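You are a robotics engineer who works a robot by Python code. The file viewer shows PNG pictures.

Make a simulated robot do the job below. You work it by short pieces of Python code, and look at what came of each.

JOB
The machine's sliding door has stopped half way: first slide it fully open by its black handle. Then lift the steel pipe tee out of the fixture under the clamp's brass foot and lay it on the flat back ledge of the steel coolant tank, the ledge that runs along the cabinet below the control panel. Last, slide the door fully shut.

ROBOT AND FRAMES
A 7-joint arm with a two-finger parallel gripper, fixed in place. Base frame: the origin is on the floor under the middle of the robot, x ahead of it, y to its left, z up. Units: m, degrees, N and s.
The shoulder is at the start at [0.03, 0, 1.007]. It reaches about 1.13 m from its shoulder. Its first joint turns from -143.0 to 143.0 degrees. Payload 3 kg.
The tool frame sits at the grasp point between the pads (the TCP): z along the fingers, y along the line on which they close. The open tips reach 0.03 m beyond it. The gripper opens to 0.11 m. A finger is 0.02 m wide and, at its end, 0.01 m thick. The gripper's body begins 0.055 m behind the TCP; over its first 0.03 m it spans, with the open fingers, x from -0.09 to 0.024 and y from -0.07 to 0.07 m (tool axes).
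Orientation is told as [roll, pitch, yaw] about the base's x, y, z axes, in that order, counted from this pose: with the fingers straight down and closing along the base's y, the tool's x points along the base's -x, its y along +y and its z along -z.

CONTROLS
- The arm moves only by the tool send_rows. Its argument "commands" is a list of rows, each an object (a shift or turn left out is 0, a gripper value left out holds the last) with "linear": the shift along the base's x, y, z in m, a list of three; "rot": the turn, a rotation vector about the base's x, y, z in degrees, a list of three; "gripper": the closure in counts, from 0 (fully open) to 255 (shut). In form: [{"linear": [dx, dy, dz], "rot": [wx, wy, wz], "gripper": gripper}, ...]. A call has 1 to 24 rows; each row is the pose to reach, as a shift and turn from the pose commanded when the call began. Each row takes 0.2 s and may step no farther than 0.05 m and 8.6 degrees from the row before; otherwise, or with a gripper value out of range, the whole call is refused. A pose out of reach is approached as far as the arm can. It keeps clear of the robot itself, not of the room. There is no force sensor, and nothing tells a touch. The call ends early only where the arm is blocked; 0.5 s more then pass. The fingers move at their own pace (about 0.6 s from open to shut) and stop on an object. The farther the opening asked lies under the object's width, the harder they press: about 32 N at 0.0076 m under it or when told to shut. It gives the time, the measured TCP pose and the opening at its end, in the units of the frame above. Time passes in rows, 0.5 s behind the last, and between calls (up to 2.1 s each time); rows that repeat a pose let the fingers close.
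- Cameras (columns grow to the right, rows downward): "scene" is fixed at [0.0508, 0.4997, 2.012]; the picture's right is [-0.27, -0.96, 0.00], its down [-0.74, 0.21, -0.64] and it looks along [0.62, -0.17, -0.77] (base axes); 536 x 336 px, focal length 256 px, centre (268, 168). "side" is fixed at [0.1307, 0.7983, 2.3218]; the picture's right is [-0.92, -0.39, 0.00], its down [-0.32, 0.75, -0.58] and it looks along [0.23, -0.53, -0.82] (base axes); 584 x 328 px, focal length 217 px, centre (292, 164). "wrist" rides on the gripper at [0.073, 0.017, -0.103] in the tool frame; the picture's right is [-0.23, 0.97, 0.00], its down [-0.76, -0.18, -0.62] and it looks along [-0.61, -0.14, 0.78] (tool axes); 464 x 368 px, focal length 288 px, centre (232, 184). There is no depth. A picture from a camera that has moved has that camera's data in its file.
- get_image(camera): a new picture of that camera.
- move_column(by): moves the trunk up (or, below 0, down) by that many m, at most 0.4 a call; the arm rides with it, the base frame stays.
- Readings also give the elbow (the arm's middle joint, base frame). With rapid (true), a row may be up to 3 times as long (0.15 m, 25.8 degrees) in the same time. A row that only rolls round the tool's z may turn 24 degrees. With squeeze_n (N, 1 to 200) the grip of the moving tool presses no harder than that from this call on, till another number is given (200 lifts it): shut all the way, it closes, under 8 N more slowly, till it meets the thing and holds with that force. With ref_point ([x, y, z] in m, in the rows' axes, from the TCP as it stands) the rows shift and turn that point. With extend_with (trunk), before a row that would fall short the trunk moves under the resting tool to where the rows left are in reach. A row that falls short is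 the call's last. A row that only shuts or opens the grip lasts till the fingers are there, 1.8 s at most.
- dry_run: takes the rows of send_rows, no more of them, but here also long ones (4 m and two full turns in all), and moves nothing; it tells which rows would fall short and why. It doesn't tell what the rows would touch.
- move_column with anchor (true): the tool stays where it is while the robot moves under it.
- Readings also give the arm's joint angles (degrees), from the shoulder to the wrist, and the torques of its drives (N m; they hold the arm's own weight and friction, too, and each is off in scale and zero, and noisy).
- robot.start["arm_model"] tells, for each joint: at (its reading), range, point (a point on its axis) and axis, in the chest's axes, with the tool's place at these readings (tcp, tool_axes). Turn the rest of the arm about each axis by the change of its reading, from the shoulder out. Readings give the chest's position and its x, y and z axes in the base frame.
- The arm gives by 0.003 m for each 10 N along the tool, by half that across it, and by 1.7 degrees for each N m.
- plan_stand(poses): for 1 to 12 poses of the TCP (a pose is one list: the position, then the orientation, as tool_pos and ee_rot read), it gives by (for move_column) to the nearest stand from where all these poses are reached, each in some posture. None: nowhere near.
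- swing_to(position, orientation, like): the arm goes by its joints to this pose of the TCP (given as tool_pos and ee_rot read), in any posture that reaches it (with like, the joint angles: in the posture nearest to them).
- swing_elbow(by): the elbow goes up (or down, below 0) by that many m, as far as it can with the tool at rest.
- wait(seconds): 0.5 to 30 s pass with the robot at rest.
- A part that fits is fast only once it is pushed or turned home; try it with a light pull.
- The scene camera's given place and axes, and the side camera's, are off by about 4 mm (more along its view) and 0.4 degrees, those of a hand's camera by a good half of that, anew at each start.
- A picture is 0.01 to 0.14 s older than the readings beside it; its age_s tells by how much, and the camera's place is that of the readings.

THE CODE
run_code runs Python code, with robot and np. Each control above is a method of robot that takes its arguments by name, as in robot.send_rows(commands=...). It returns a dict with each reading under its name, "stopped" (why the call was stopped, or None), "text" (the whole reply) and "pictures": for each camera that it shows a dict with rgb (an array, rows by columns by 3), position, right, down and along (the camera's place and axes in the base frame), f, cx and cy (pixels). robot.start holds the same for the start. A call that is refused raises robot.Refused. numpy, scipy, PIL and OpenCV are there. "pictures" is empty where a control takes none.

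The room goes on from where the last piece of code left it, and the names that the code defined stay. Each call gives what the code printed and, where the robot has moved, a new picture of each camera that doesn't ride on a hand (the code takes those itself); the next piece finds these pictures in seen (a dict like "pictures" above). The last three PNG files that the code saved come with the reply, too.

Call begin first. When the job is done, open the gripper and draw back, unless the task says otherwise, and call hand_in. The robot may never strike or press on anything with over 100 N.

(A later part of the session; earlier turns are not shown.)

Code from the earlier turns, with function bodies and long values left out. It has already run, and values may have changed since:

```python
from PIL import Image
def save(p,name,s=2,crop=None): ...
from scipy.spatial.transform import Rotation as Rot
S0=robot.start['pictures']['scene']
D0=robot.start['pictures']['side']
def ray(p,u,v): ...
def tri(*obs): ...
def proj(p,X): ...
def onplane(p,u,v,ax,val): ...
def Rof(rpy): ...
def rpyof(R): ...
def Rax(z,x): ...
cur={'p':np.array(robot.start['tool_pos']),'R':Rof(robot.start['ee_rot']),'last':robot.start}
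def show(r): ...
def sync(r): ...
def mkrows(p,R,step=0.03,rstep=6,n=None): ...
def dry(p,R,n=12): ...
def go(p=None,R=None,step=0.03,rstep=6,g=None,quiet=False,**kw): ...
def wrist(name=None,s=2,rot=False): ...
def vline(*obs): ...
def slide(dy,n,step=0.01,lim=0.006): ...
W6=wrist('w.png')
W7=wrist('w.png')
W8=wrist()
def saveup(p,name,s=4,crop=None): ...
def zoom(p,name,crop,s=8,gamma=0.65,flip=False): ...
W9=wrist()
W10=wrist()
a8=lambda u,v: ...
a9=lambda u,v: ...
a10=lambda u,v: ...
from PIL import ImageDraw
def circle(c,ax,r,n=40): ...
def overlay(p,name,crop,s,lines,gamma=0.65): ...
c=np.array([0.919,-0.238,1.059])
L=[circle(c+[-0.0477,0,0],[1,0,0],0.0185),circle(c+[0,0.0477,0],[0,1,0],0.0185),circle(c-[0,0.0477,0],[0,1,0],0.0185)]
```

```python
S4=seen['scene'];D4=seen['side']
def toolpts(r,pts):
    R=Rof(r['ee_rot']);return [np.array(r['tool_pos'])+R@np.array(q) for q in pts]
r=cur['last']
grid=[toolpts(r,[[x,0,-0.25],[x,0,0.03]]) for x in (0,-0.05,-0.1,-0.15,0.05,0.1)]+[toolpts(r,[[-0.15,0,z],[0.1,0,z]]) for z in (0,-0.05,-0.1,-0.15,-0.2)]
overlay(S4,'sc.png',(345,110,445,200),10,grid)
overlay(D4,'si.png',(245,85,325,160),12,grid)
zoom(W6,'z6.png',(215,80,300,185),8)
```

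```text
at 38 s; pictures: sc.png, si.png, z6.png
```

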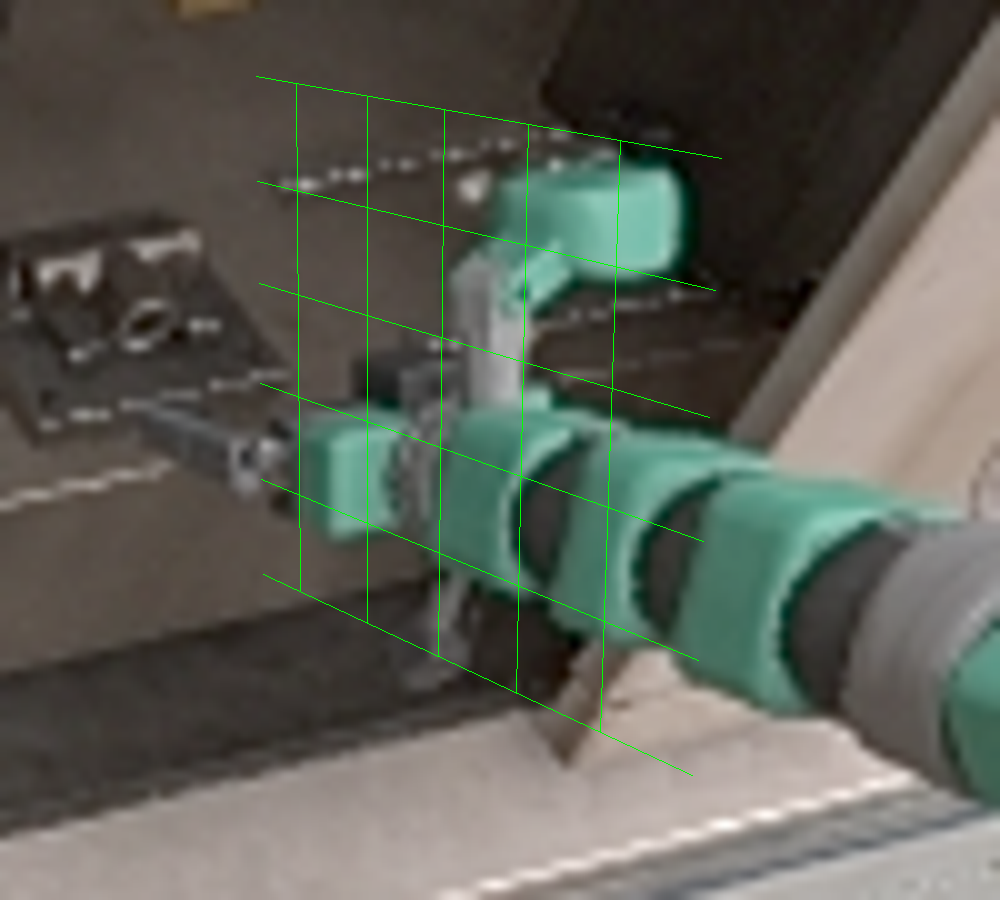

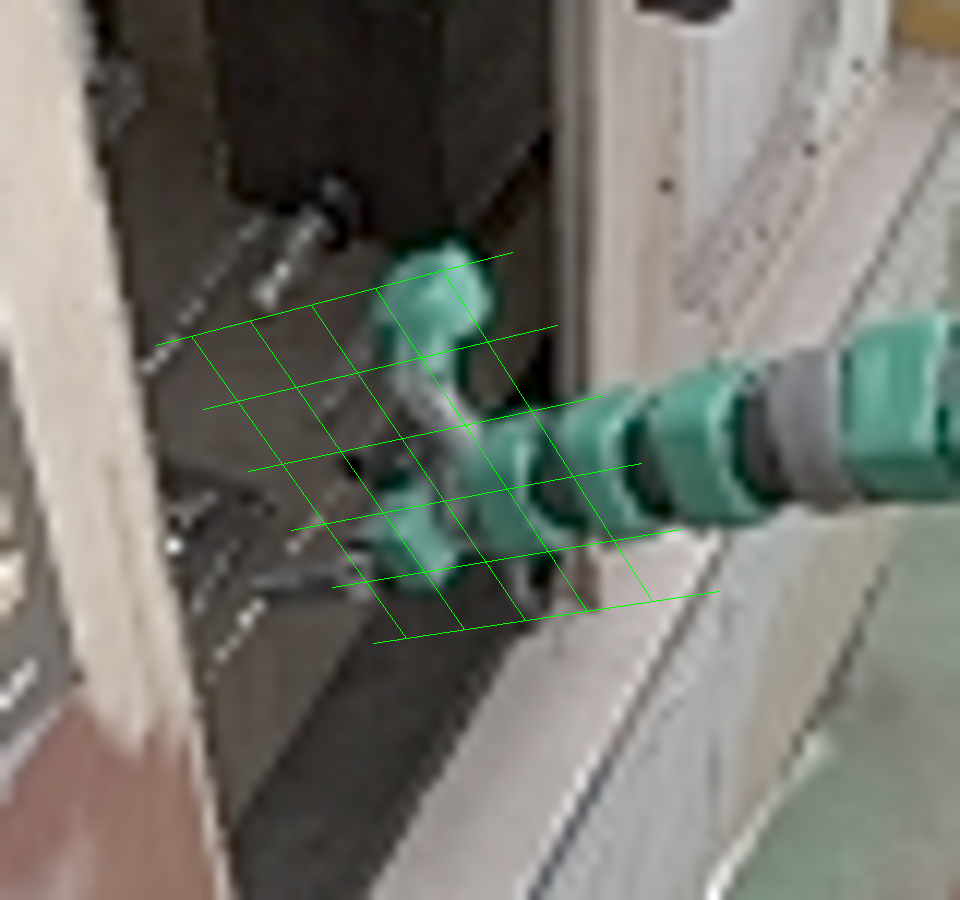

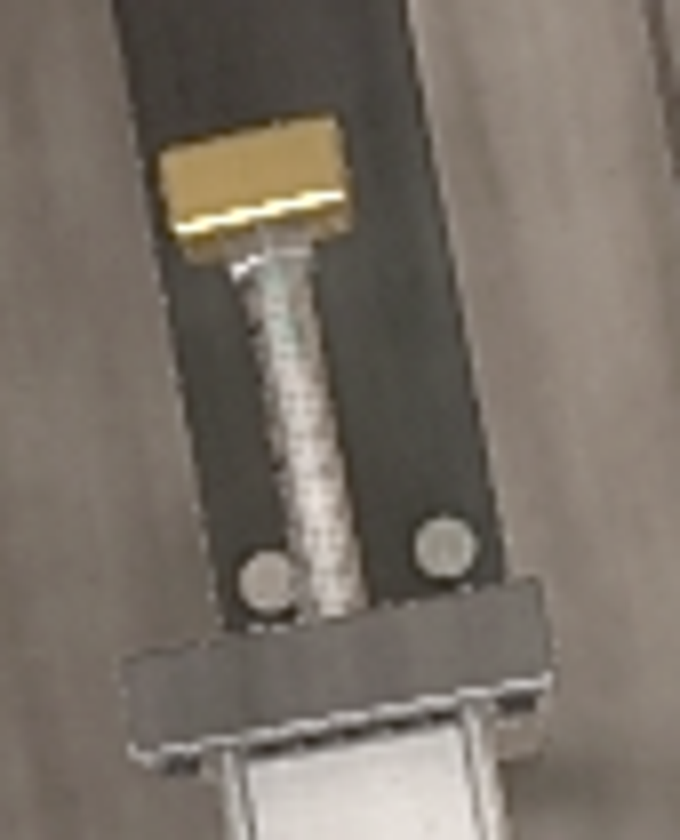

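```python
r=cur['last'];Rt=Rof(r['ee_rot'])
X,e=tri((S4,345+59,110+22),(D4,245+432/12,85+295/12));print('bracket',Rt.T@(X-r['tool_pos']),e)
X,e=tri((S4,345+42.5,110+65),(D4,245+535/12,85+585/12));print('cam',Rt.T@(X-r['tool_pos']),e)
print('foot front face',onplane(W6,215+162/8,80+152/8,0,0.90),onplane(W6,215+337/8,80+118/8,0,0.90),onplane(W6,215+345/8,80+195/8,0,0.90))
r=go([0.68,-0.22,1.22],Rof([0,-50,0]))
r=go([0.47,-0.18,1.30],Rof([0,-45,0]))
def drypath(wps,n=6):
    rows=[];p0=cur['p'];Ra=cur['R'];pp,RR=p0,Ra
    for p,R in wps:
        p=np.array(p);rv=Rot.from_matrix(R@RR.T).as_rotvec()
        for i in range(1,n+1):
            q=pp+(p-pp)*i/n;Q=Rot.from_rotvec(rv*i/n).as_matrix()@RR
            rows.append({'linear':list(map(float,q-p0)),'rot':list(map(float,Rot.from_matrix(Q@Ra.T).as_rotvec(degrees=True)))})
        pp,RR=p,R
    r=robot.dry_run(commands=rows);print(r['text']);return r
drypath([([0.45,0.15,1.30],Rof([0,-45,0])),([0.44,0.5,1.2],Rof([0,-50,0])),([0.445,0.5,1.035],Rof([0,-58,0]))],8)
print(robot.plan_stand(poses=[[0.445,0.5,1.035,0,-58,0]])['text'])
```

```text
bracket [-0.09786418 -0.06151205 -0.1207473 ] [0.0059, 0.0059]
cam [ 0.06241048  0.03434986 -0.14812788] [0.0122, 0.0122]
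foot front face [ 0.9    -0.2595  1.2434] [ 0.9    -0.2162  1.2447] [ 0.9    -0.2176  1.2636]
t 39.4 pos [0.6798, -0.2157, 1.2198] rot [0.0, -50.1, 0.3] w 0.1098 stopped None
  q [25.0, 8.7, 1.2, 24.5, 63.2, 6.9, -80.9] tq [0.97, -17.29, 3.1, -4.11, 0.6, -0.89, -0.2] elbow [0.3198, -0.1447, 1.5065] trunk [-0.414, 0.076]
t 41.4 pos [0.4738, -0.1756, 1.3009] rot [-0.1, -45.2, 0.2] w 0.1098 stopped None
  q [36.7, -2.6, -3.2, 31.5, 58.6, 12.2, -76.8] tq [0.75, -11.6, 2.31, -4.49, 0.83, -0.88, -0.04] elbow [0.1404, -0.0551, 1.5896] trunk [-0.414, 0.076]
every row is in reach
by: 0.0
at 41 s; pictures: scene, side
```

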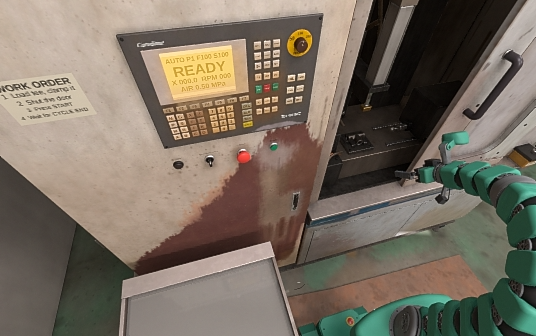

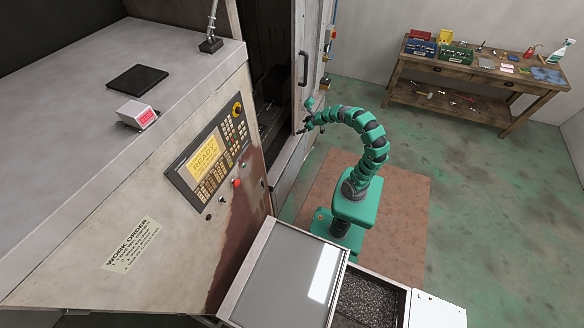

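```python
r=go([0.43,0.15,1.30],Rof([0,-45,0]))
r=go([0.42,0.45,1.2],Rof([0,-20,0]))
L1=wrist('w.png')
```

```text
t 44.2 pos [0.4304, 0.1545, 1.3002] rot [-0.1, -45.0, 0.3] w 0.1098 stopped None
  q [-27.1, -5.7, -30.3, 33.1, 66.9, 13.4, -14.5] tq [0.45, -8.39, 1.45, -5.87, 0.28, -0.47, -0.02] elbow [0.0301, 0.1893, 1.5146] trunk [-0.414, 0.076]
t 46.9 pos [0.4221, 0.454, 1.2014] rot [0.3, -20.5, 0.0] w 0.1098 stopped None
  q [-15.4, 6.1, -30.4, 14.9, 42.3, 24.2, 44.0] tq [-0.2, -14.15, 10.16, -4.93, -0.62, -0.33, -0.07] elbow [0.1572, 0.3039, 1.474] trunk [-0.414, 0.076]
at 47 s; pictures: scene, side, w.png
```

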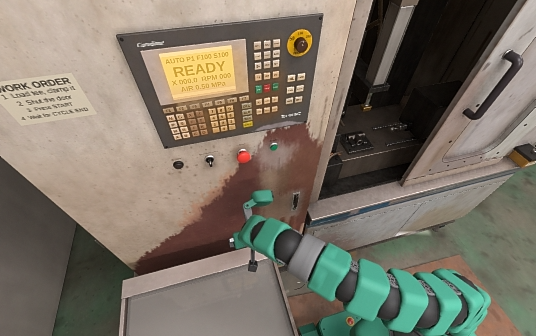

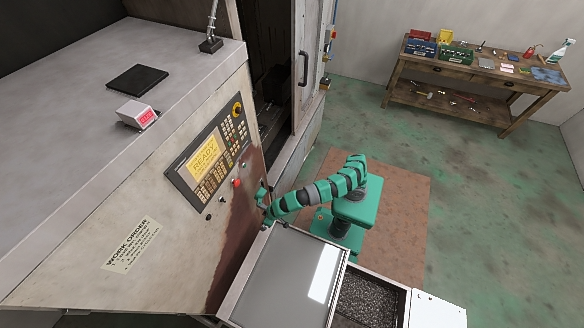

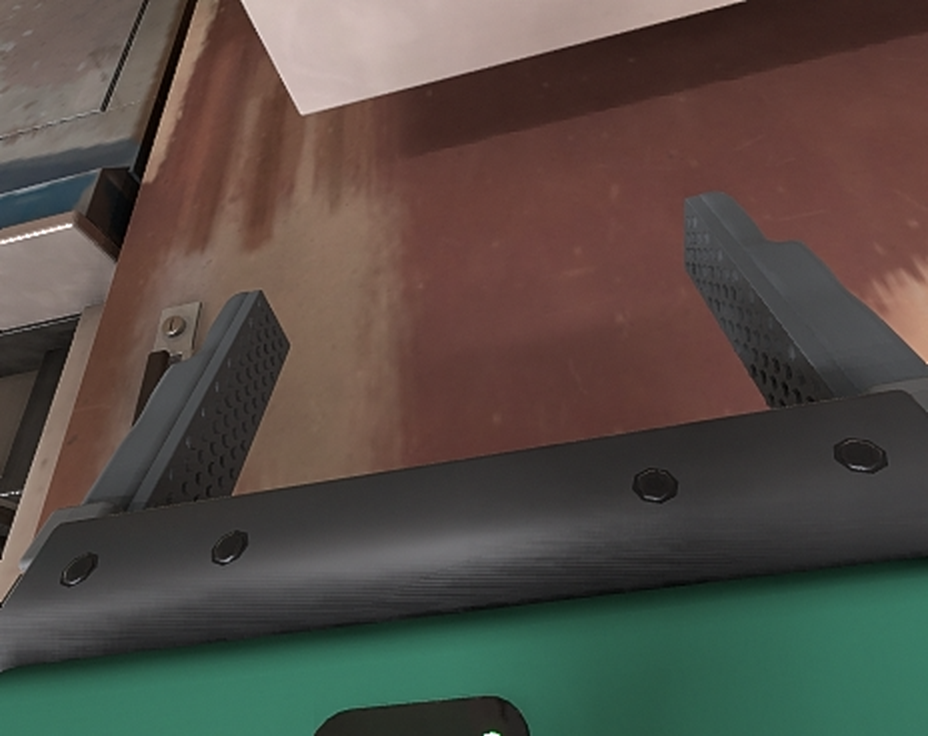

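```python
r=go([0.34,0.45,1.12],Rof([0,-5,0]))
L2=wrist('w1.png')
r=go([0.27,0.43,1.10],Rof([0,-25,0]))
L3=wrist('w2.png')
```

```text
t 48.2 pos [0.3425, 0.4522, 1.1199] rot [0.3, -5.1, -0.2] w 0.1098 stopped None
  q [-26.0, 7.3, -28.9, 19.0, 50.8, 23.9, 39.3] tq [0.69, -14.07, 7.89, -2.57, -0.25, -0.3, -0.03] elbow [0.1425, 0.3193, 1.4541] trunk [-0.414, 0.076]
t 49.5 pos [0.2716, 0.4328, 1.1019] rot [0.4, -25.1, 0.2] w 0.1098 stopped None
  q [-55.4, 5.5, -29.9, 27.1, 45.2, 15.5, 49.8] tq [0.17, -14.21, 4.5, -2.0, -0.64, -0.68, 0.01] elbow [0.0018, 0.3135, 1.4368] trunk [-0.414, 0.076]
at 49 s; pictures: scene, side, w1.png, w2.png
```

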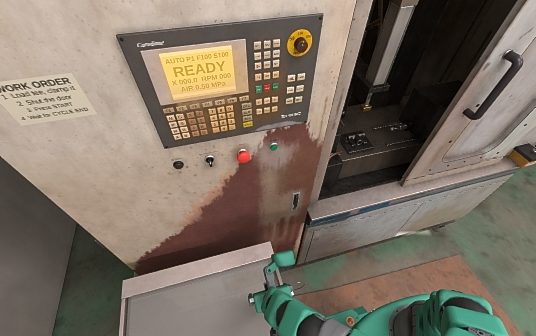

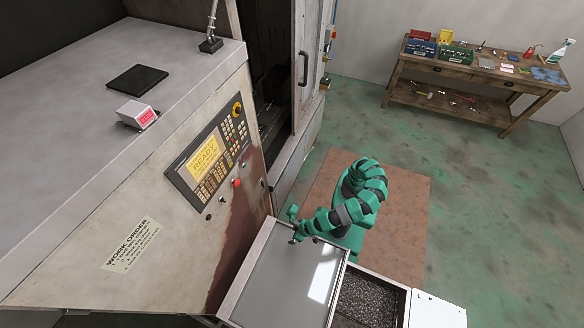

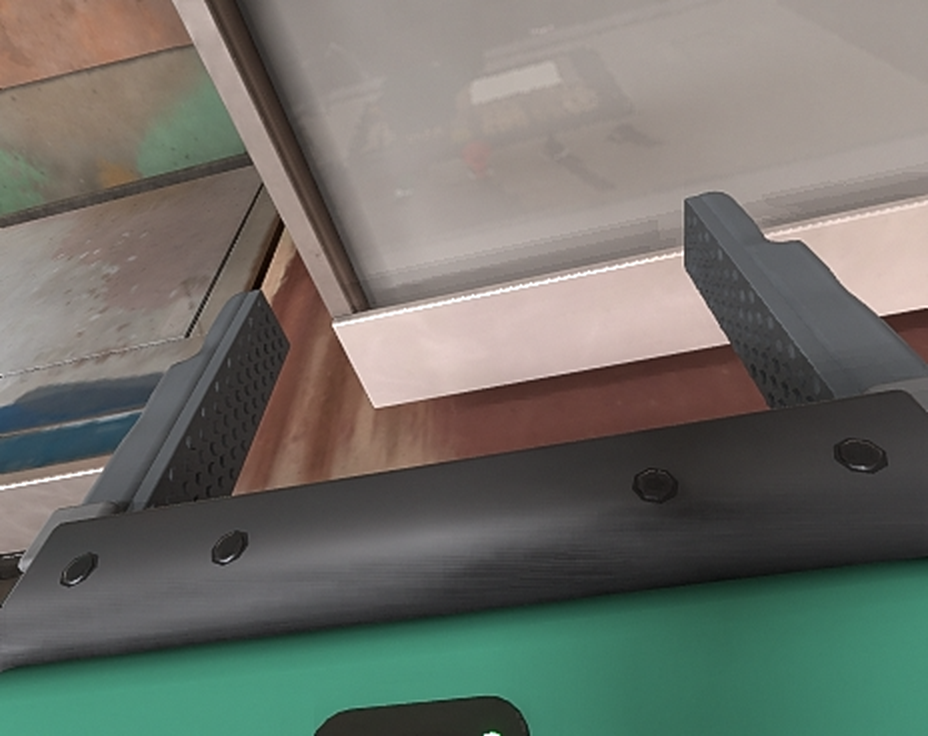

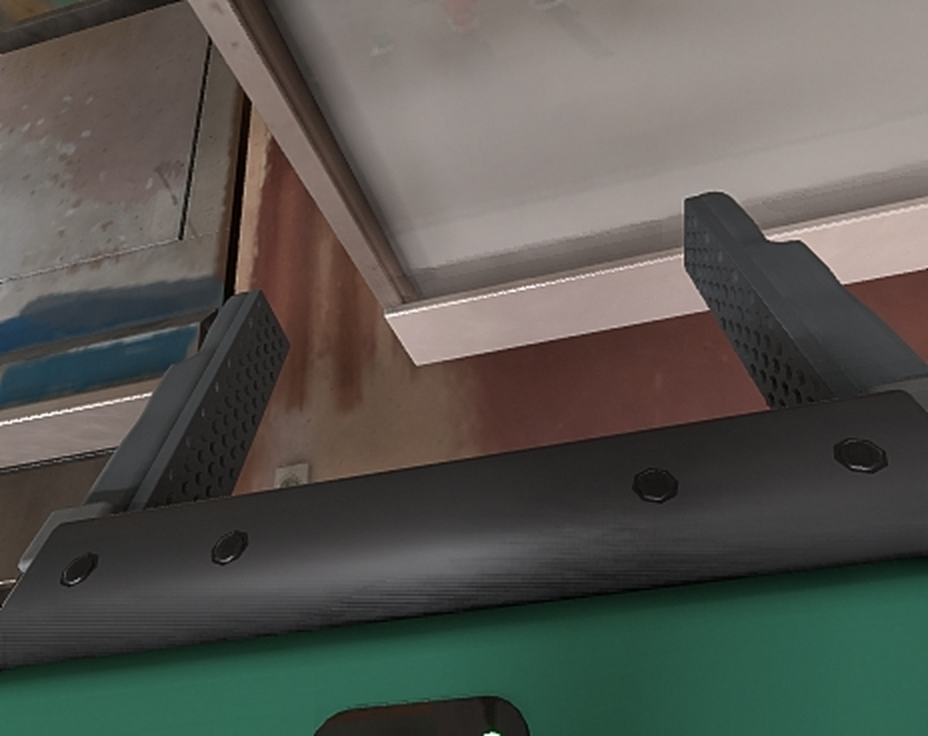

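```python
zoom(L2,'z1.png',(140,120,240,215),9,1.0);zoom(L3,'z2.png',(165,110,265,195),9,1.0)
br=tri((L1,302/2,115/2),(L2,375/2,408/2),(L3,417/2,365/2));print('back corner',br)
print('with fixed',tri((L1,302/2,115/2),(L2,375/2,408/2),(L3,417/2,365/2),(S0,812/3,726/3),(D0,806/3,647/3)))
print('front corner',tri((L2,333/2,324/2),(L3,385/2,317/2)))
z=br[0][2]
for p,pts in ((L1,[(302,115),(742,1),(241,0)]),(L2,[(333,324),(680,254),(926,201),(375,408),(728,345),(926,309)]),(L3,[(385,317),(680,256),(926,205),(417,365),(700,314),(926,270)])):
    print([onplane(p,u/2,v/2,2,z) for u,v in pts])
# liquid level from reflection of e-stop
E=np.array([0.5712,0.4276,1.4441])
for zz in (0.95,0.96,0.97,0.98,0.99):
    Em=E.copy();Em[2]=2*zz-E[2];print(zz,proj(L2,Em)*2,proj(L3,Em)*2)
print('liquid edge', onplane(L2,372/2,305/2,1,0.385),onplane(L2,260/2,50/2,1,0.385),onplane(L3,408/2,272/2,1,0.385))
```

```text
back corner (array([0.4942, 0.3662, 0.9858]), [0.0009, 0.0012, 0.0005])
with fixed (array([0.4807, 0.3691, 0.9964]), [0.007, 0.002, 0.0026, 0.0033, 0.0044])
front corner (array([0.424 , 0.3678, 0.9902]), [0.0004, 0.0004])
[array([0.4949, 0.3667, 0.9858]), array([0.4947, 0.5965, 0.9858]), array([0.4344, 0.366 , 0.9858])]
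[array([0.4271, 0.3662, 0.9858]), array([0.4274, 0.5397, 0.9858]), array([0.4259, 0.646 , 0.9858]), array([0.4926, 0.366 , 0.9858]), array([0.4931, 0.5666, 0.9858]), array([0.4928, 0.6653, 0.9858])]
[array([0.4308, 0.3653, 0.9858]), array([0.4295, 0.5302, 0.9858]), array([0.4285, 0.6506, 0.9858]), array([0.4952, 0.366 , 0.9858]), array([0.4984, 0.5512, 0.9858]), array([0.4965, 0.6824, 0.9858])]
0.95 [473.51523991 145.70181534] [455.49469869 -11.30498218]
0.96 [474.0633743  151.92210732] [457.11647403  -1.24519607]
0.97 [474.63303422 158.38667355] [458.78211845   9.08670772]
0.98 [475.22551306 165.11019141] [460.49343637  19.70192173]
0.99 [475.84220992 172.10853815] [462.25233251  30.6122609 ]
liquid edge [0.4297 0.385  0.9724] [0.3039 0.385  0.9745] [0.4139 0.385  0.9708]
at 49 s; pictures: z1.png, z2.png
```

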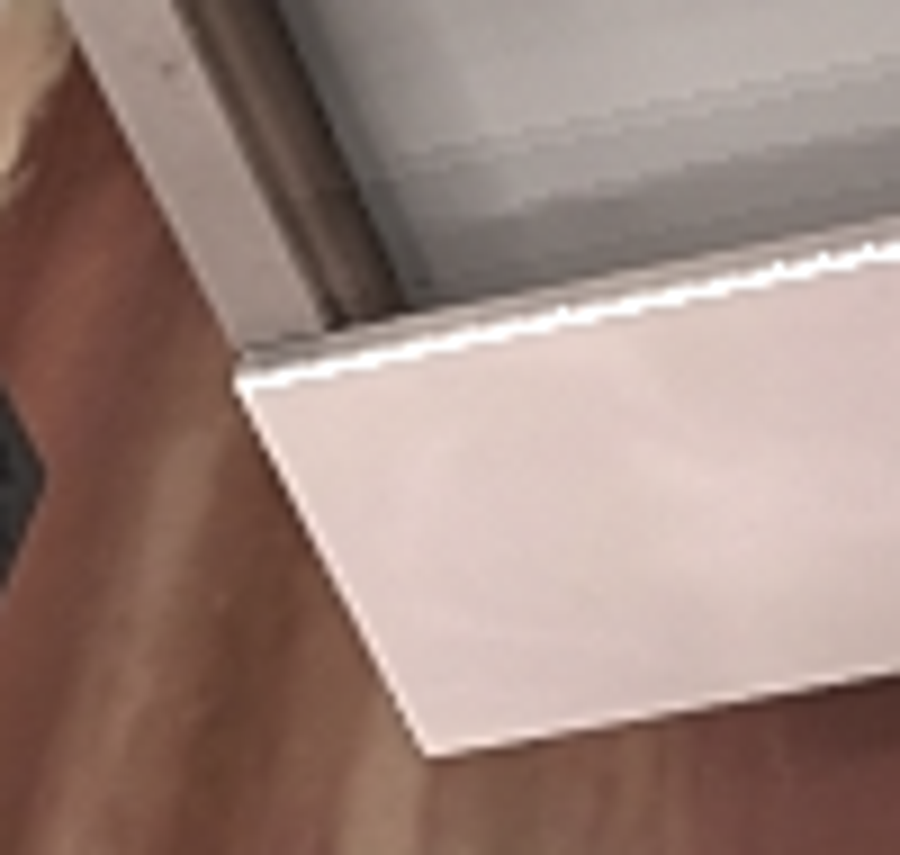

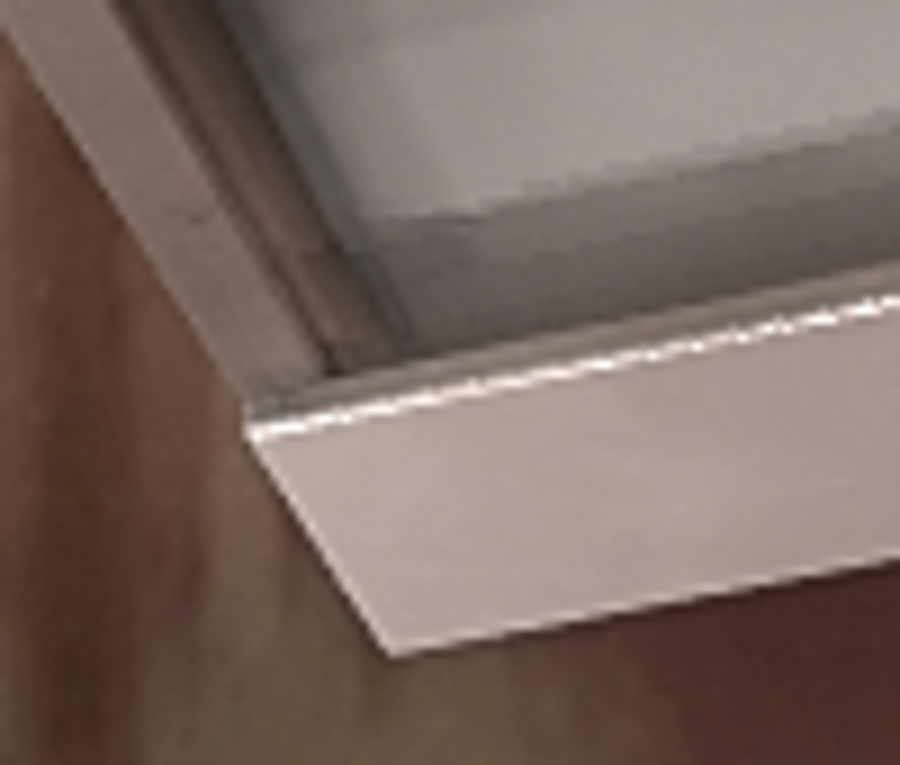

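```python
r=go([0.44,0.40,1.07],Rof([0,10,0]))
L4=wrist('w1.png')
r=go([0.38,0.44,1.08],Rof([0,-35,0]))
L5=wrist('w2.png')
r=go([0.455,0.50,1.08],Rof([0,-57,0]))
```

```text
t 51.1 pos [0.4401, 0.4004, 1.0702] rot [0.3, 9.6, -0.1] w 0.1098 stopped None
  q [-24.2, 14.2, -14.6, 17.1, 29.0, 24.9, 33.4] tq [0.66, -17.37, 4.76, -5.69, 0.15, 0.2, -0.04] elbow [0.3205, 0.2832, 1.4348] trunk [-0.414, 0.076]
t 53.2 pos [0.3816, 0.4424, 1.0802] rot [0.2, -35.2, -0.1] w 0.1098 stopped None
  q [-43.2, 8.1, -32.3, 25.0, 36.7, 11.8, 55.2] tq [0.75, -15.72, 5.67, -2.09, -0.78, -0.57, -0.1] elbow [0.0681, 0.3397, 1.4013] trunk [-0.414, 0.076]
t 54.6 pos [0.4541, 0.5032, 1.0795] rot [-0.1, -57.2, 0.5] w 0.1098 stopped None
  q [-33.6, 12.2, -36.6, 19.5, -10.6, 13.1, 102.4] tq [-0.16, -17.18, 7.09, -2.52, -1.15, 0.27, -0.13] elbow [0.1055, 0.3704, 1.3385] trunk [-0.414, 0.076]
at 55 s; pictures: scene, side, w1.png, w2.png
```

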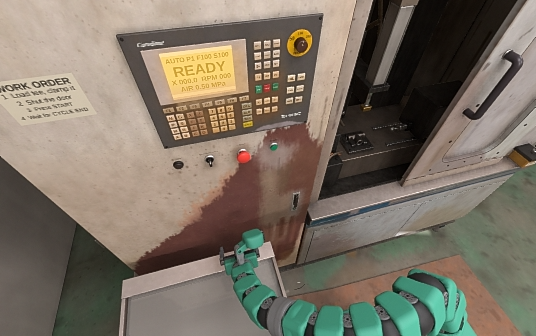

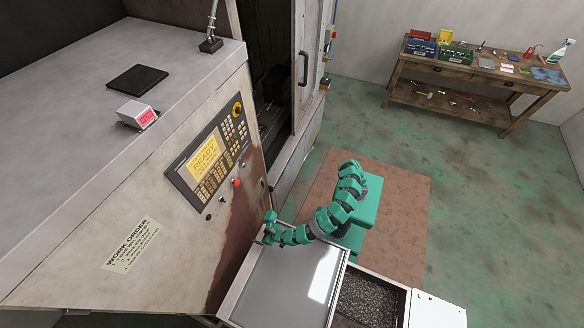

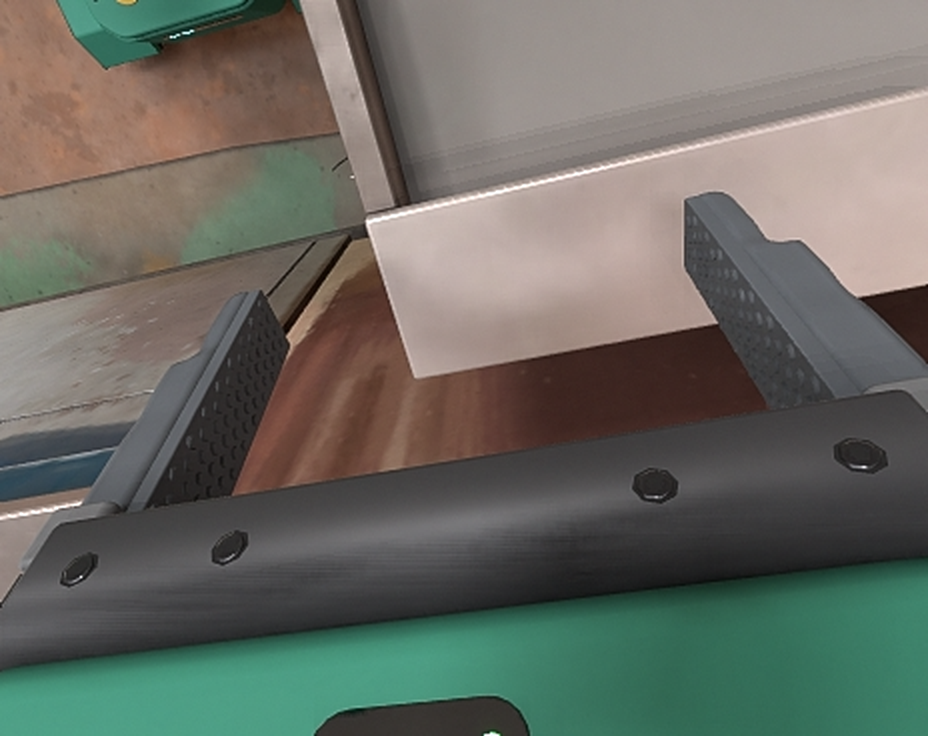

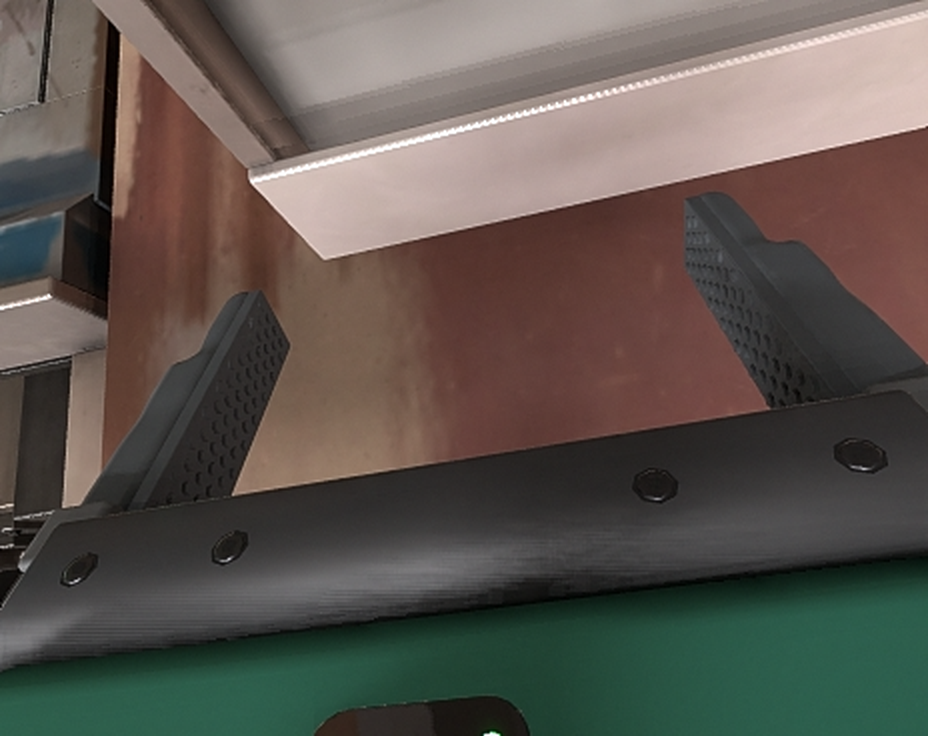

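```python
print('back corner',tri((L1,302/2,115/2),(L2,375/2,408/2),(L3,417/2,365/2),(L4,415/2,378/2),(L5,325/2,260/2)))
print('front corner',tri((L2,333/2,324/2),(L3,385/2,317/2),(L4,367/2,220/2),(L5,250/2,179/2)))
print('back corner',tri((L4,415/2,378/2),(L5,325/2,260/2)))
print('front corner',tri((L4,367/2,220/2),(L5,250/2,179/2)))
for p,pts in ((L4,[(367,220),(926,93),(415,378),(715,324),(926,285)]),(L5,[(250,179),(926,14),(325,260),(926,128)])):
    print([onplane(p,u/2,v/2,2,0.99) for u,v in pts])
dry([0.458,0.50,1.022],Rof([0,-57,0]))
dry([0.458,0.47,1.022],Rof([0,-57,0]))
dry([0.458,0.55,1.022],Rof([0,-57,0]))
zoom(seen['scene'],'sc.png',(190,210,330,336),7,1.0);zoom(seen['side'],'si.png',(240,190,340,280),10,1.0)
```

```text
back corner (array([0.4915, 0.3675, 0.9889]), [0.0014, 0.0015, 0.0011, 0.0007, 0.0017])
front corner (array([0.4269, 0.3673, 0.9887]), [0.0016, 0.0008, 0.0013, 0.0013])
back corner (array([0.489 , 0.3688, 0.9924]), [0.0001, 0.0001])
front corner (array([0.4271, 0.3682, 0.9903]), [0.0006, 0.0006])
[array([0.4274, 0.3688, 0.99  ]), array([0.4275, 0.5427, 0.99  ]), array([0.4903, 0.3683, 0.99  ]), array([0.491, 0.481, 0.99 ]), array([0.491 , 0.5515, 0.99  ])]
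[array([0.4273, 0.3674, 0.99  ]), array([0.4275, 0.5903, 0.99  ]), array([0.493 , 0.3672, 0.99  ]), array([0.4928, 0.6251, 0.99  ])]
every row is in reach
every row is in reach
every row is in reach
at 55 s; pictures: scene, side, sc.png, si.png
```

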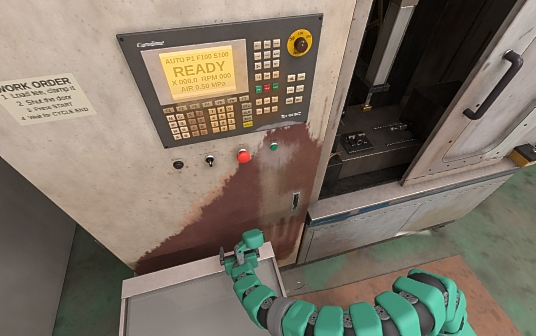

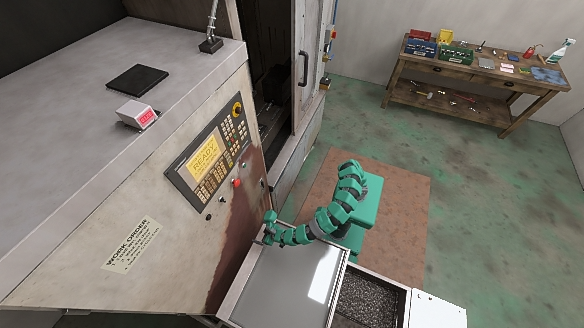

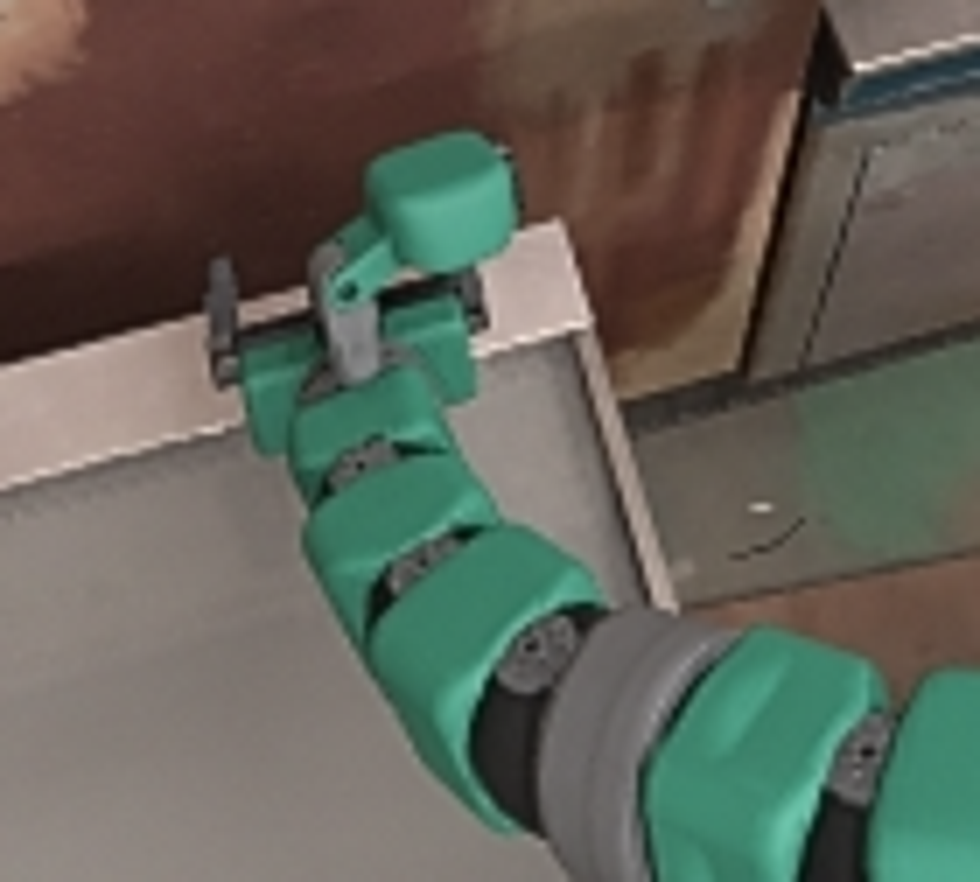

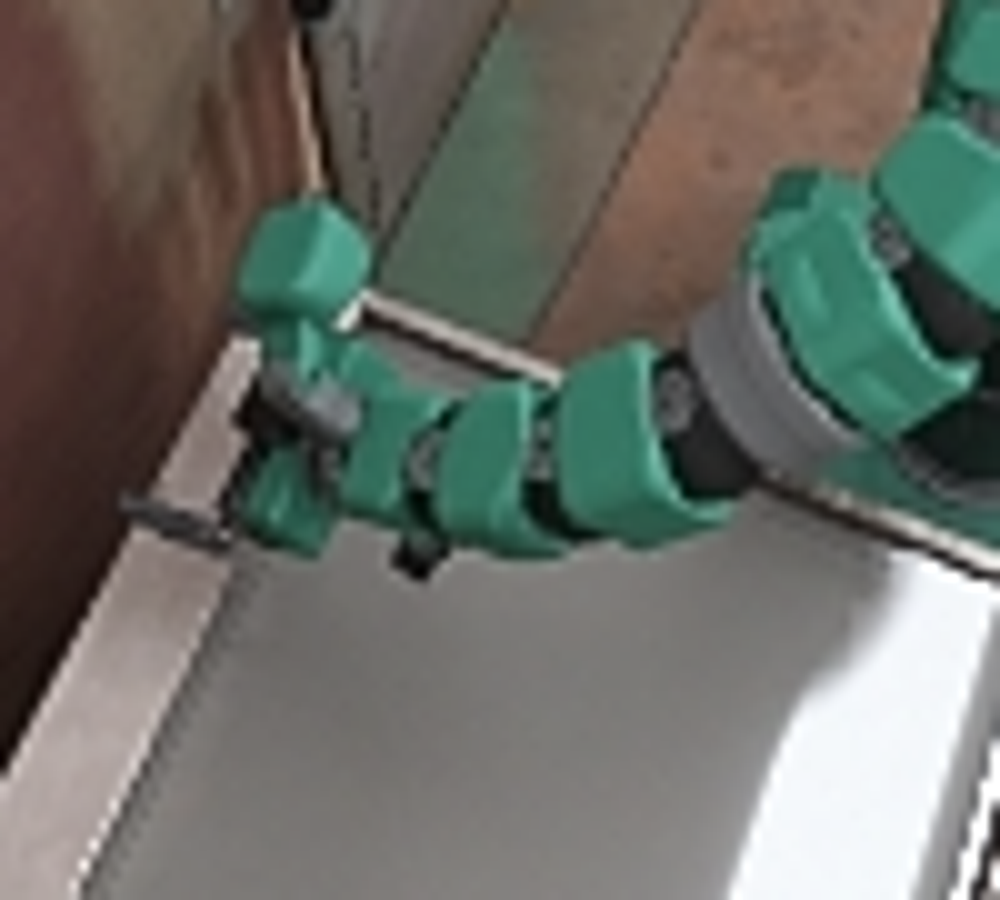

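```python
Rg=Rof([0,-58,0])
drypath([([0.44,0.45,1.2],Rg),([0.47,0.15,1.27],Rg),([0.50,-0.18,1.27],Rg),([0.78,-0.237,1.13],Rg)],6)
```

```text
would fall short: row 13, 14, 15, 16, 17, 18 (row 13: joint 4 at its end (1 is at the shoulder); short by 0.037 m and 1.0 degrees; another posture of the arm reaches the last pose; with extend_with the robot looks for a place from which the rows are in reach)
at 55 s; pictures: scene, side
```

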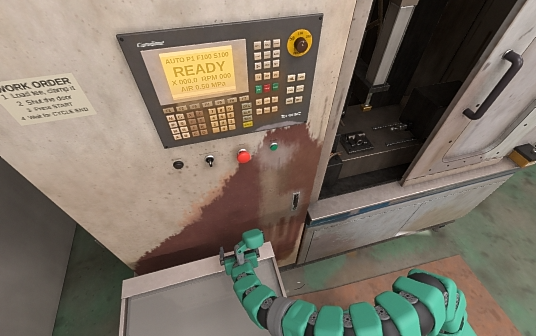

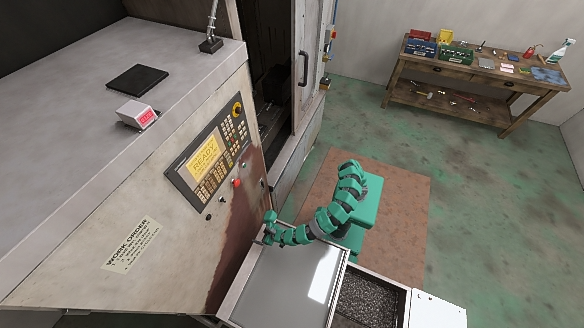

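```python
Rm=Rof([0,-40,0])
drypath([([0.44,0.45,1.2],Rm),([0.45,0.15,1.32],Rm),([0.48,-0.18,1.32],Rm),([0.78,-0.237,1.13],Rg)],6)
```

```text
every row is in reach
at 55 s; pictures: scene, side
```

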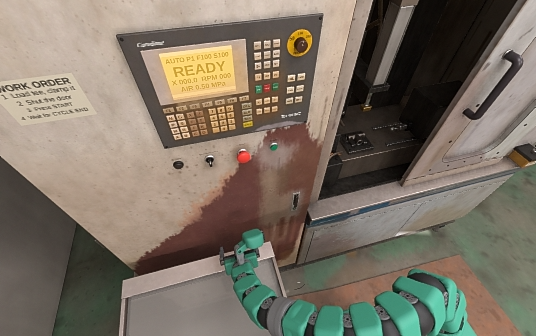

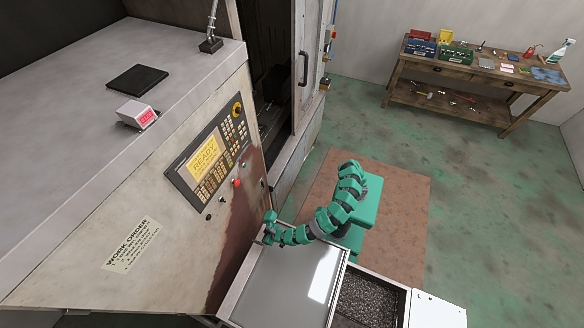

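```python
r=go([0.44,0.45,1.2],Rm)
if not r['stopped']: r=go([0.45,0.15,1.32],Rm)
if not r['stopped']: r=go([0.48,-0.18,1.32],Rm)
drypath([([0.78,-0.237,1.13],Rg),([0.88,-0.237,1.10],Rg),([0.907,-0.237,1.078],Rg)],6)
```

```text
t 56.1 pos [0.4406, 0.4518, 1.197] rot [0.3, -40.3, 0.1] w 0.1098 stopped None
  q [-50.1, 8.4, -13.2, 23.0, -18.1, 14.4, 77.3] tq [1.04, -20.27, 2.8, -3.68, -1.0, -0.73, -0.04] elbow [0.1422, 0.3087, 1.499] trunk [-0.414, 0.076]
t 58.7 pos [0.45, 0.1525, 1.3191] rot [0.5, -40.4, 0.0] w 0.1098 stopped None
  q [-31.6, -3.9, -0.1, 30.7, -33.1, 12.4, 52.6] tq [0.39, -10.7, 0.36, -6.91, -0.74, -0.55, -0.08] elbow [0.1103, 0.0491, 1.6013] trunk [-0.414, 0.076]
t 61.5 pos [0.4824, -0.177, 1.3196] rot [0.5, -40.4, 0.0] w 0.1098 stopped None
  q [11.2, -3.7, 28.0, 27.9, -59.2, 16.3, 8.1] tq [0.83, -9.79, -2.86, -6.73, -0.16, -0.52, -0.07] elbow [0.0935, -0.2028, 1.5307] trunk [-0.414, 0.076]
every row is in reach
at 61 s; pictures: scene, side
```

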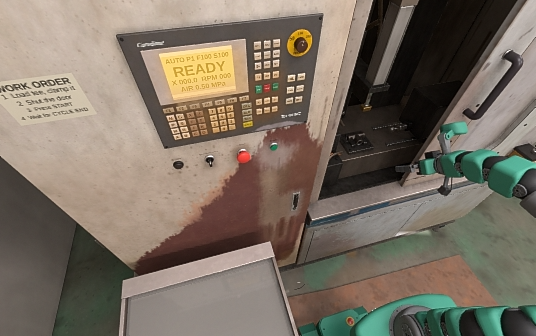

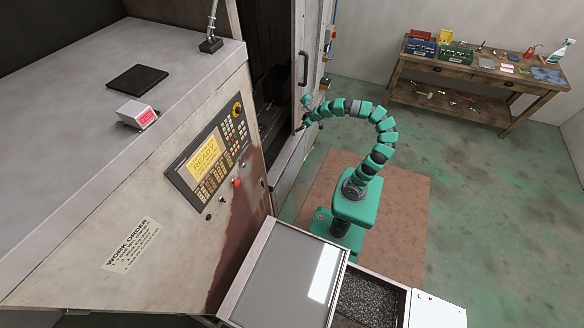

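```python
r=go([0.66,-0.21,1.21],Rof([0,-50,0]))
r=go([0.78,-0.237,1.13],Rg)
W11=wrist('w.png')
```

```text
t 63.6 pos [0.6595, -0.2063, 1.2094] rot [0.3, -50.1, -0.1] w 0.1098 stopped None
  q [5.8, 6.3, 25.4, 24.8, -58.3, 5.1, 5.8] tq [0.64, -16.36, -5.19, -4.73, -0.18, -0.89, -0.08] elbow [0.2643, -0.2115, 1.4645] trunk [-0.414, 0.076]
t 65.2 pos [0.7792, -0.2339, 1.1284] rot [0.8, -57.7, -0.1] w 0.1098 stopped None
  q [-20.5, 13.1, 36.7, 13.7, 1.4, 5.9, -62.6] tq [0.4, -13.96, -9.17, -7.64, 0.49, 0.45, -0.06] elbow [0.3683, -0.1845, 1.3535] trunk [-0.414, 0.076]
at 65 s; pictures: scene, side, w.png
```

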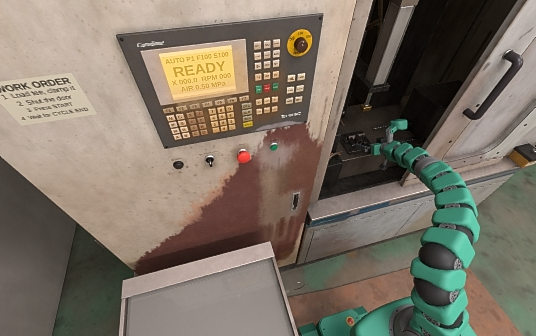

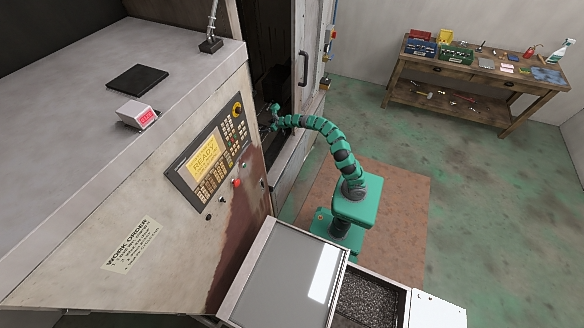

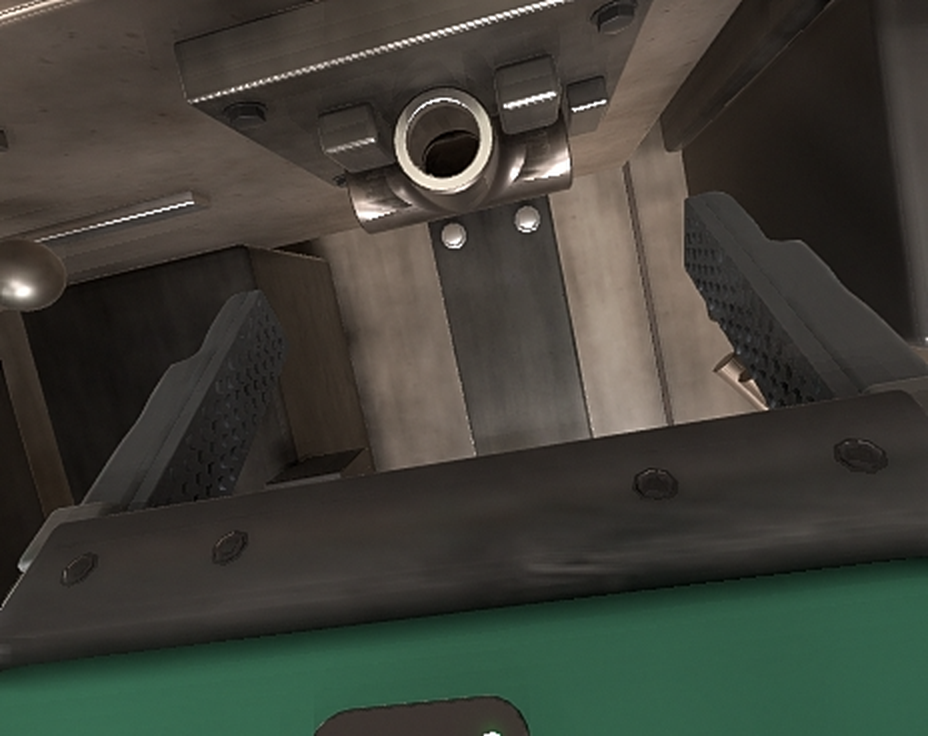

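```python
sync(cur['last'])
Rg=Rof([0,-59,0])
r=go([0.86,-0.2372,1.105],Rg,step=0.015)
W12=wrist()
def teelines(c,R=np.eye(3)):
    L=[circle([-0.0467,0,0],[1,0,0],0.0183),circle([0,0.0465,0],[0,1,0],0.0183),circle([0,-0.0465,0],[0,1,0],0.0183)]
    return [[np.array(c)+R@x for x in l] for l in L]
def fingerlines(r):
    w=r['gripper_width']/2
    return [toolpts(r,[[-0.01,s*w,-0.03],[-0.01,s*w,0.03],[0.01,s*w,0.03],[0.01,s*w,-0.03]]) for s in (1,-1)]
c=np.array([0.918,-0.2372,1.0585])
overlay(W12,'w.png',(90,20,400,250),4,teelines(c)+fingerlines(r))
zoom(seen['scene'],'sc.png',(330,80,450,190),8)
```

```text
t 67.2 pos [0.8616, -0.2392, 1.1084] rot [-0.6, -59.5, 0.2] w 0.1098 stopped None
  q [-18.9, 21.6, 28.8, 8.0, 35.2, 9.9, -69.4] tq [0.09, -18.8, -4.89, -6.84, 0.88, -0.5, -0.1] elbow [0.4567, -0.1398, 1.3035] trunk [-0.414, 0.076]
at 67 s; pictures: scene, side, w.png, sc.png
```

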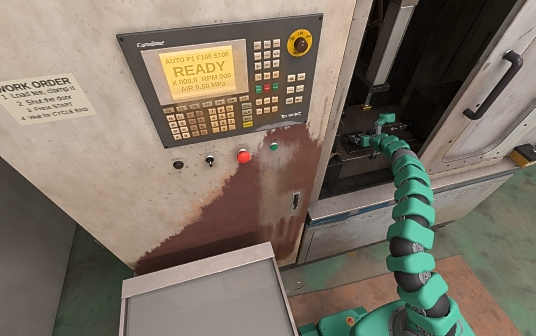

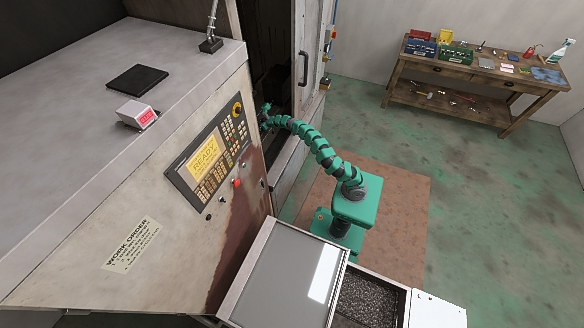

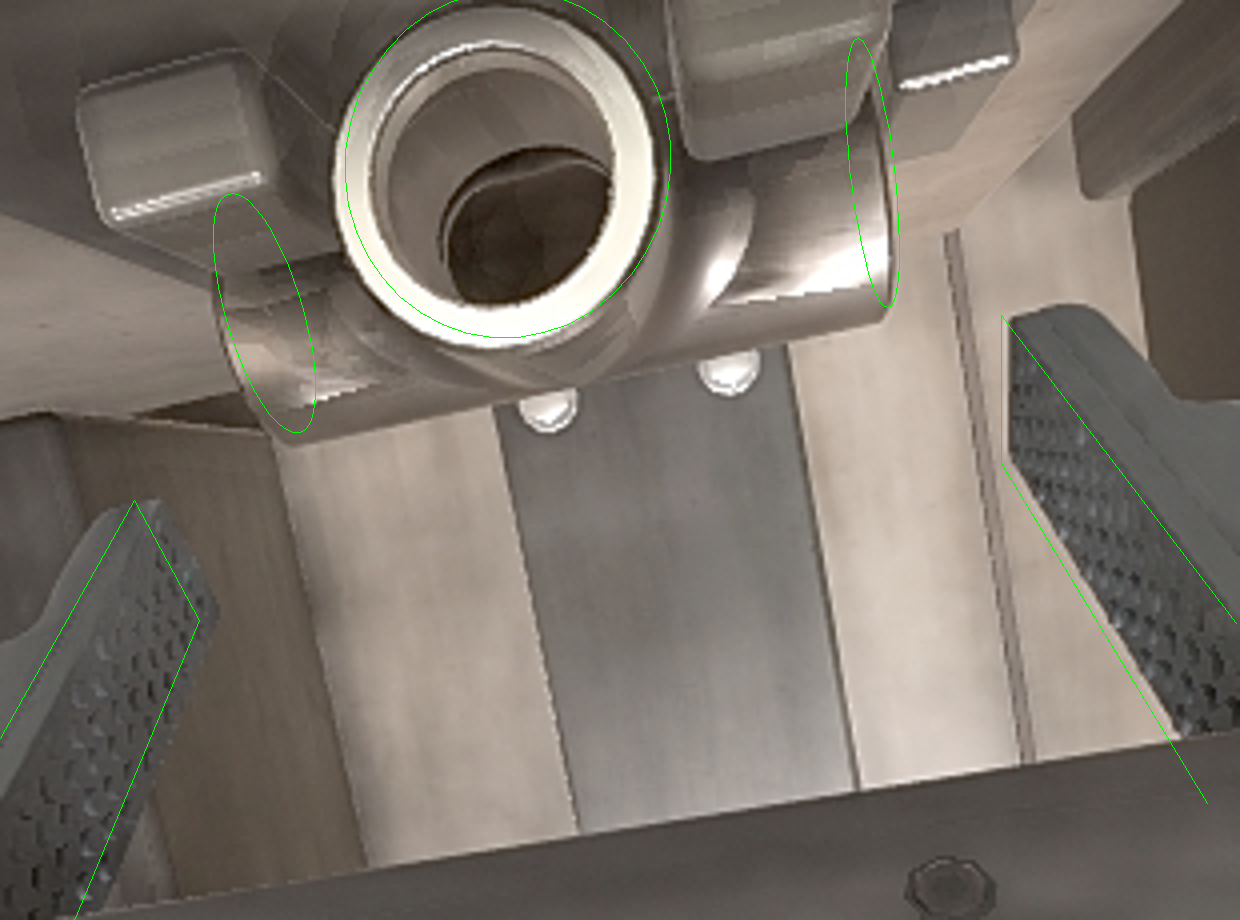

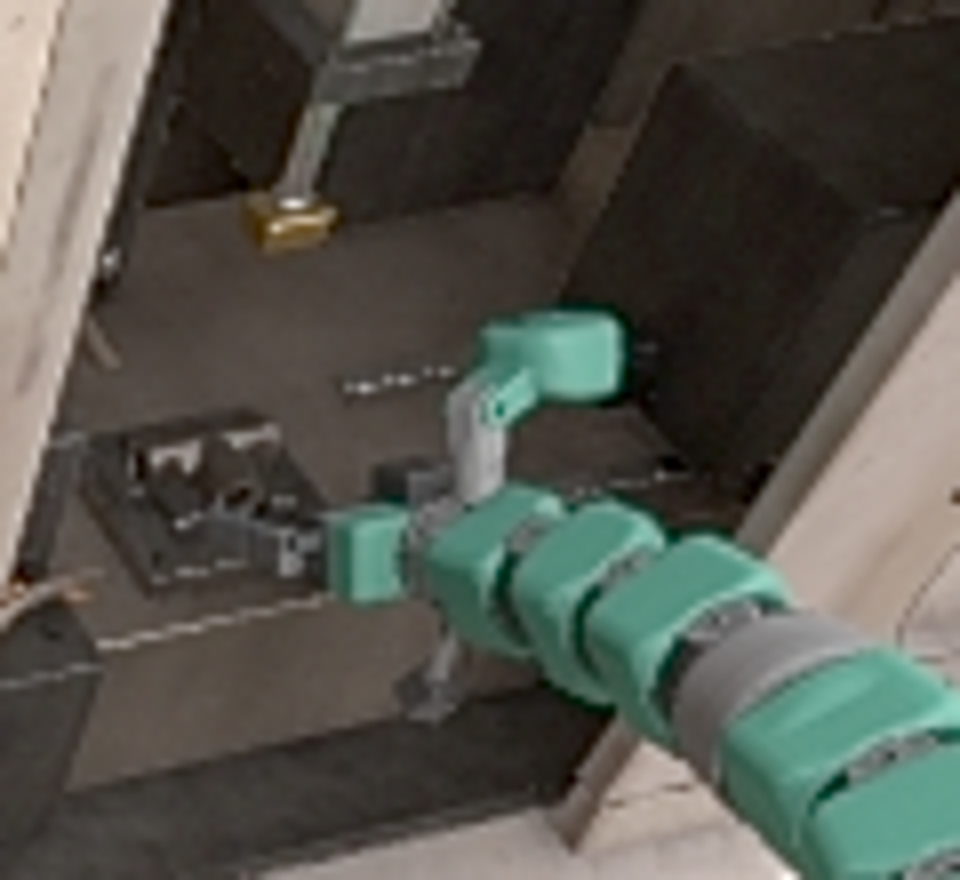

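```python
def rel(target,R=None,step=0.01,**kw):
    d=np.array(target)-np.array(cur['last']['tool_pos'])
    RR=None if R is None else R@Rof(cur['last']['ee_rot']).T@cur['R']
    return go(cur['p']+d,RR,step=step,**kw)
r=rel([0.893,-0.240,1.090],Rg)
W13=wrist()
c=np.array([0.918,-0.2387,1.0605])
overlay(W13,'w.png',(90,20,400,250),4,teelines(c)+fingerlines(r))
```

```text
t 68.5 pos [0.8926, -0.2401, 1.0888] rot [0.5, -59.0, -0.5] w 0.1098 stopped None
  q [-15.7, 25.3, 25.3, 5.2, 40.3, 11.8, -63.2] tq [-0.05, -20.0, -3.54, -6.26, 0.89, -0.43, -0.03] elbow [0.4859, -0.1305, 1.269] trunk [-0.414, 0.076]
at 68 s; pictures: scene, side, w.png
```

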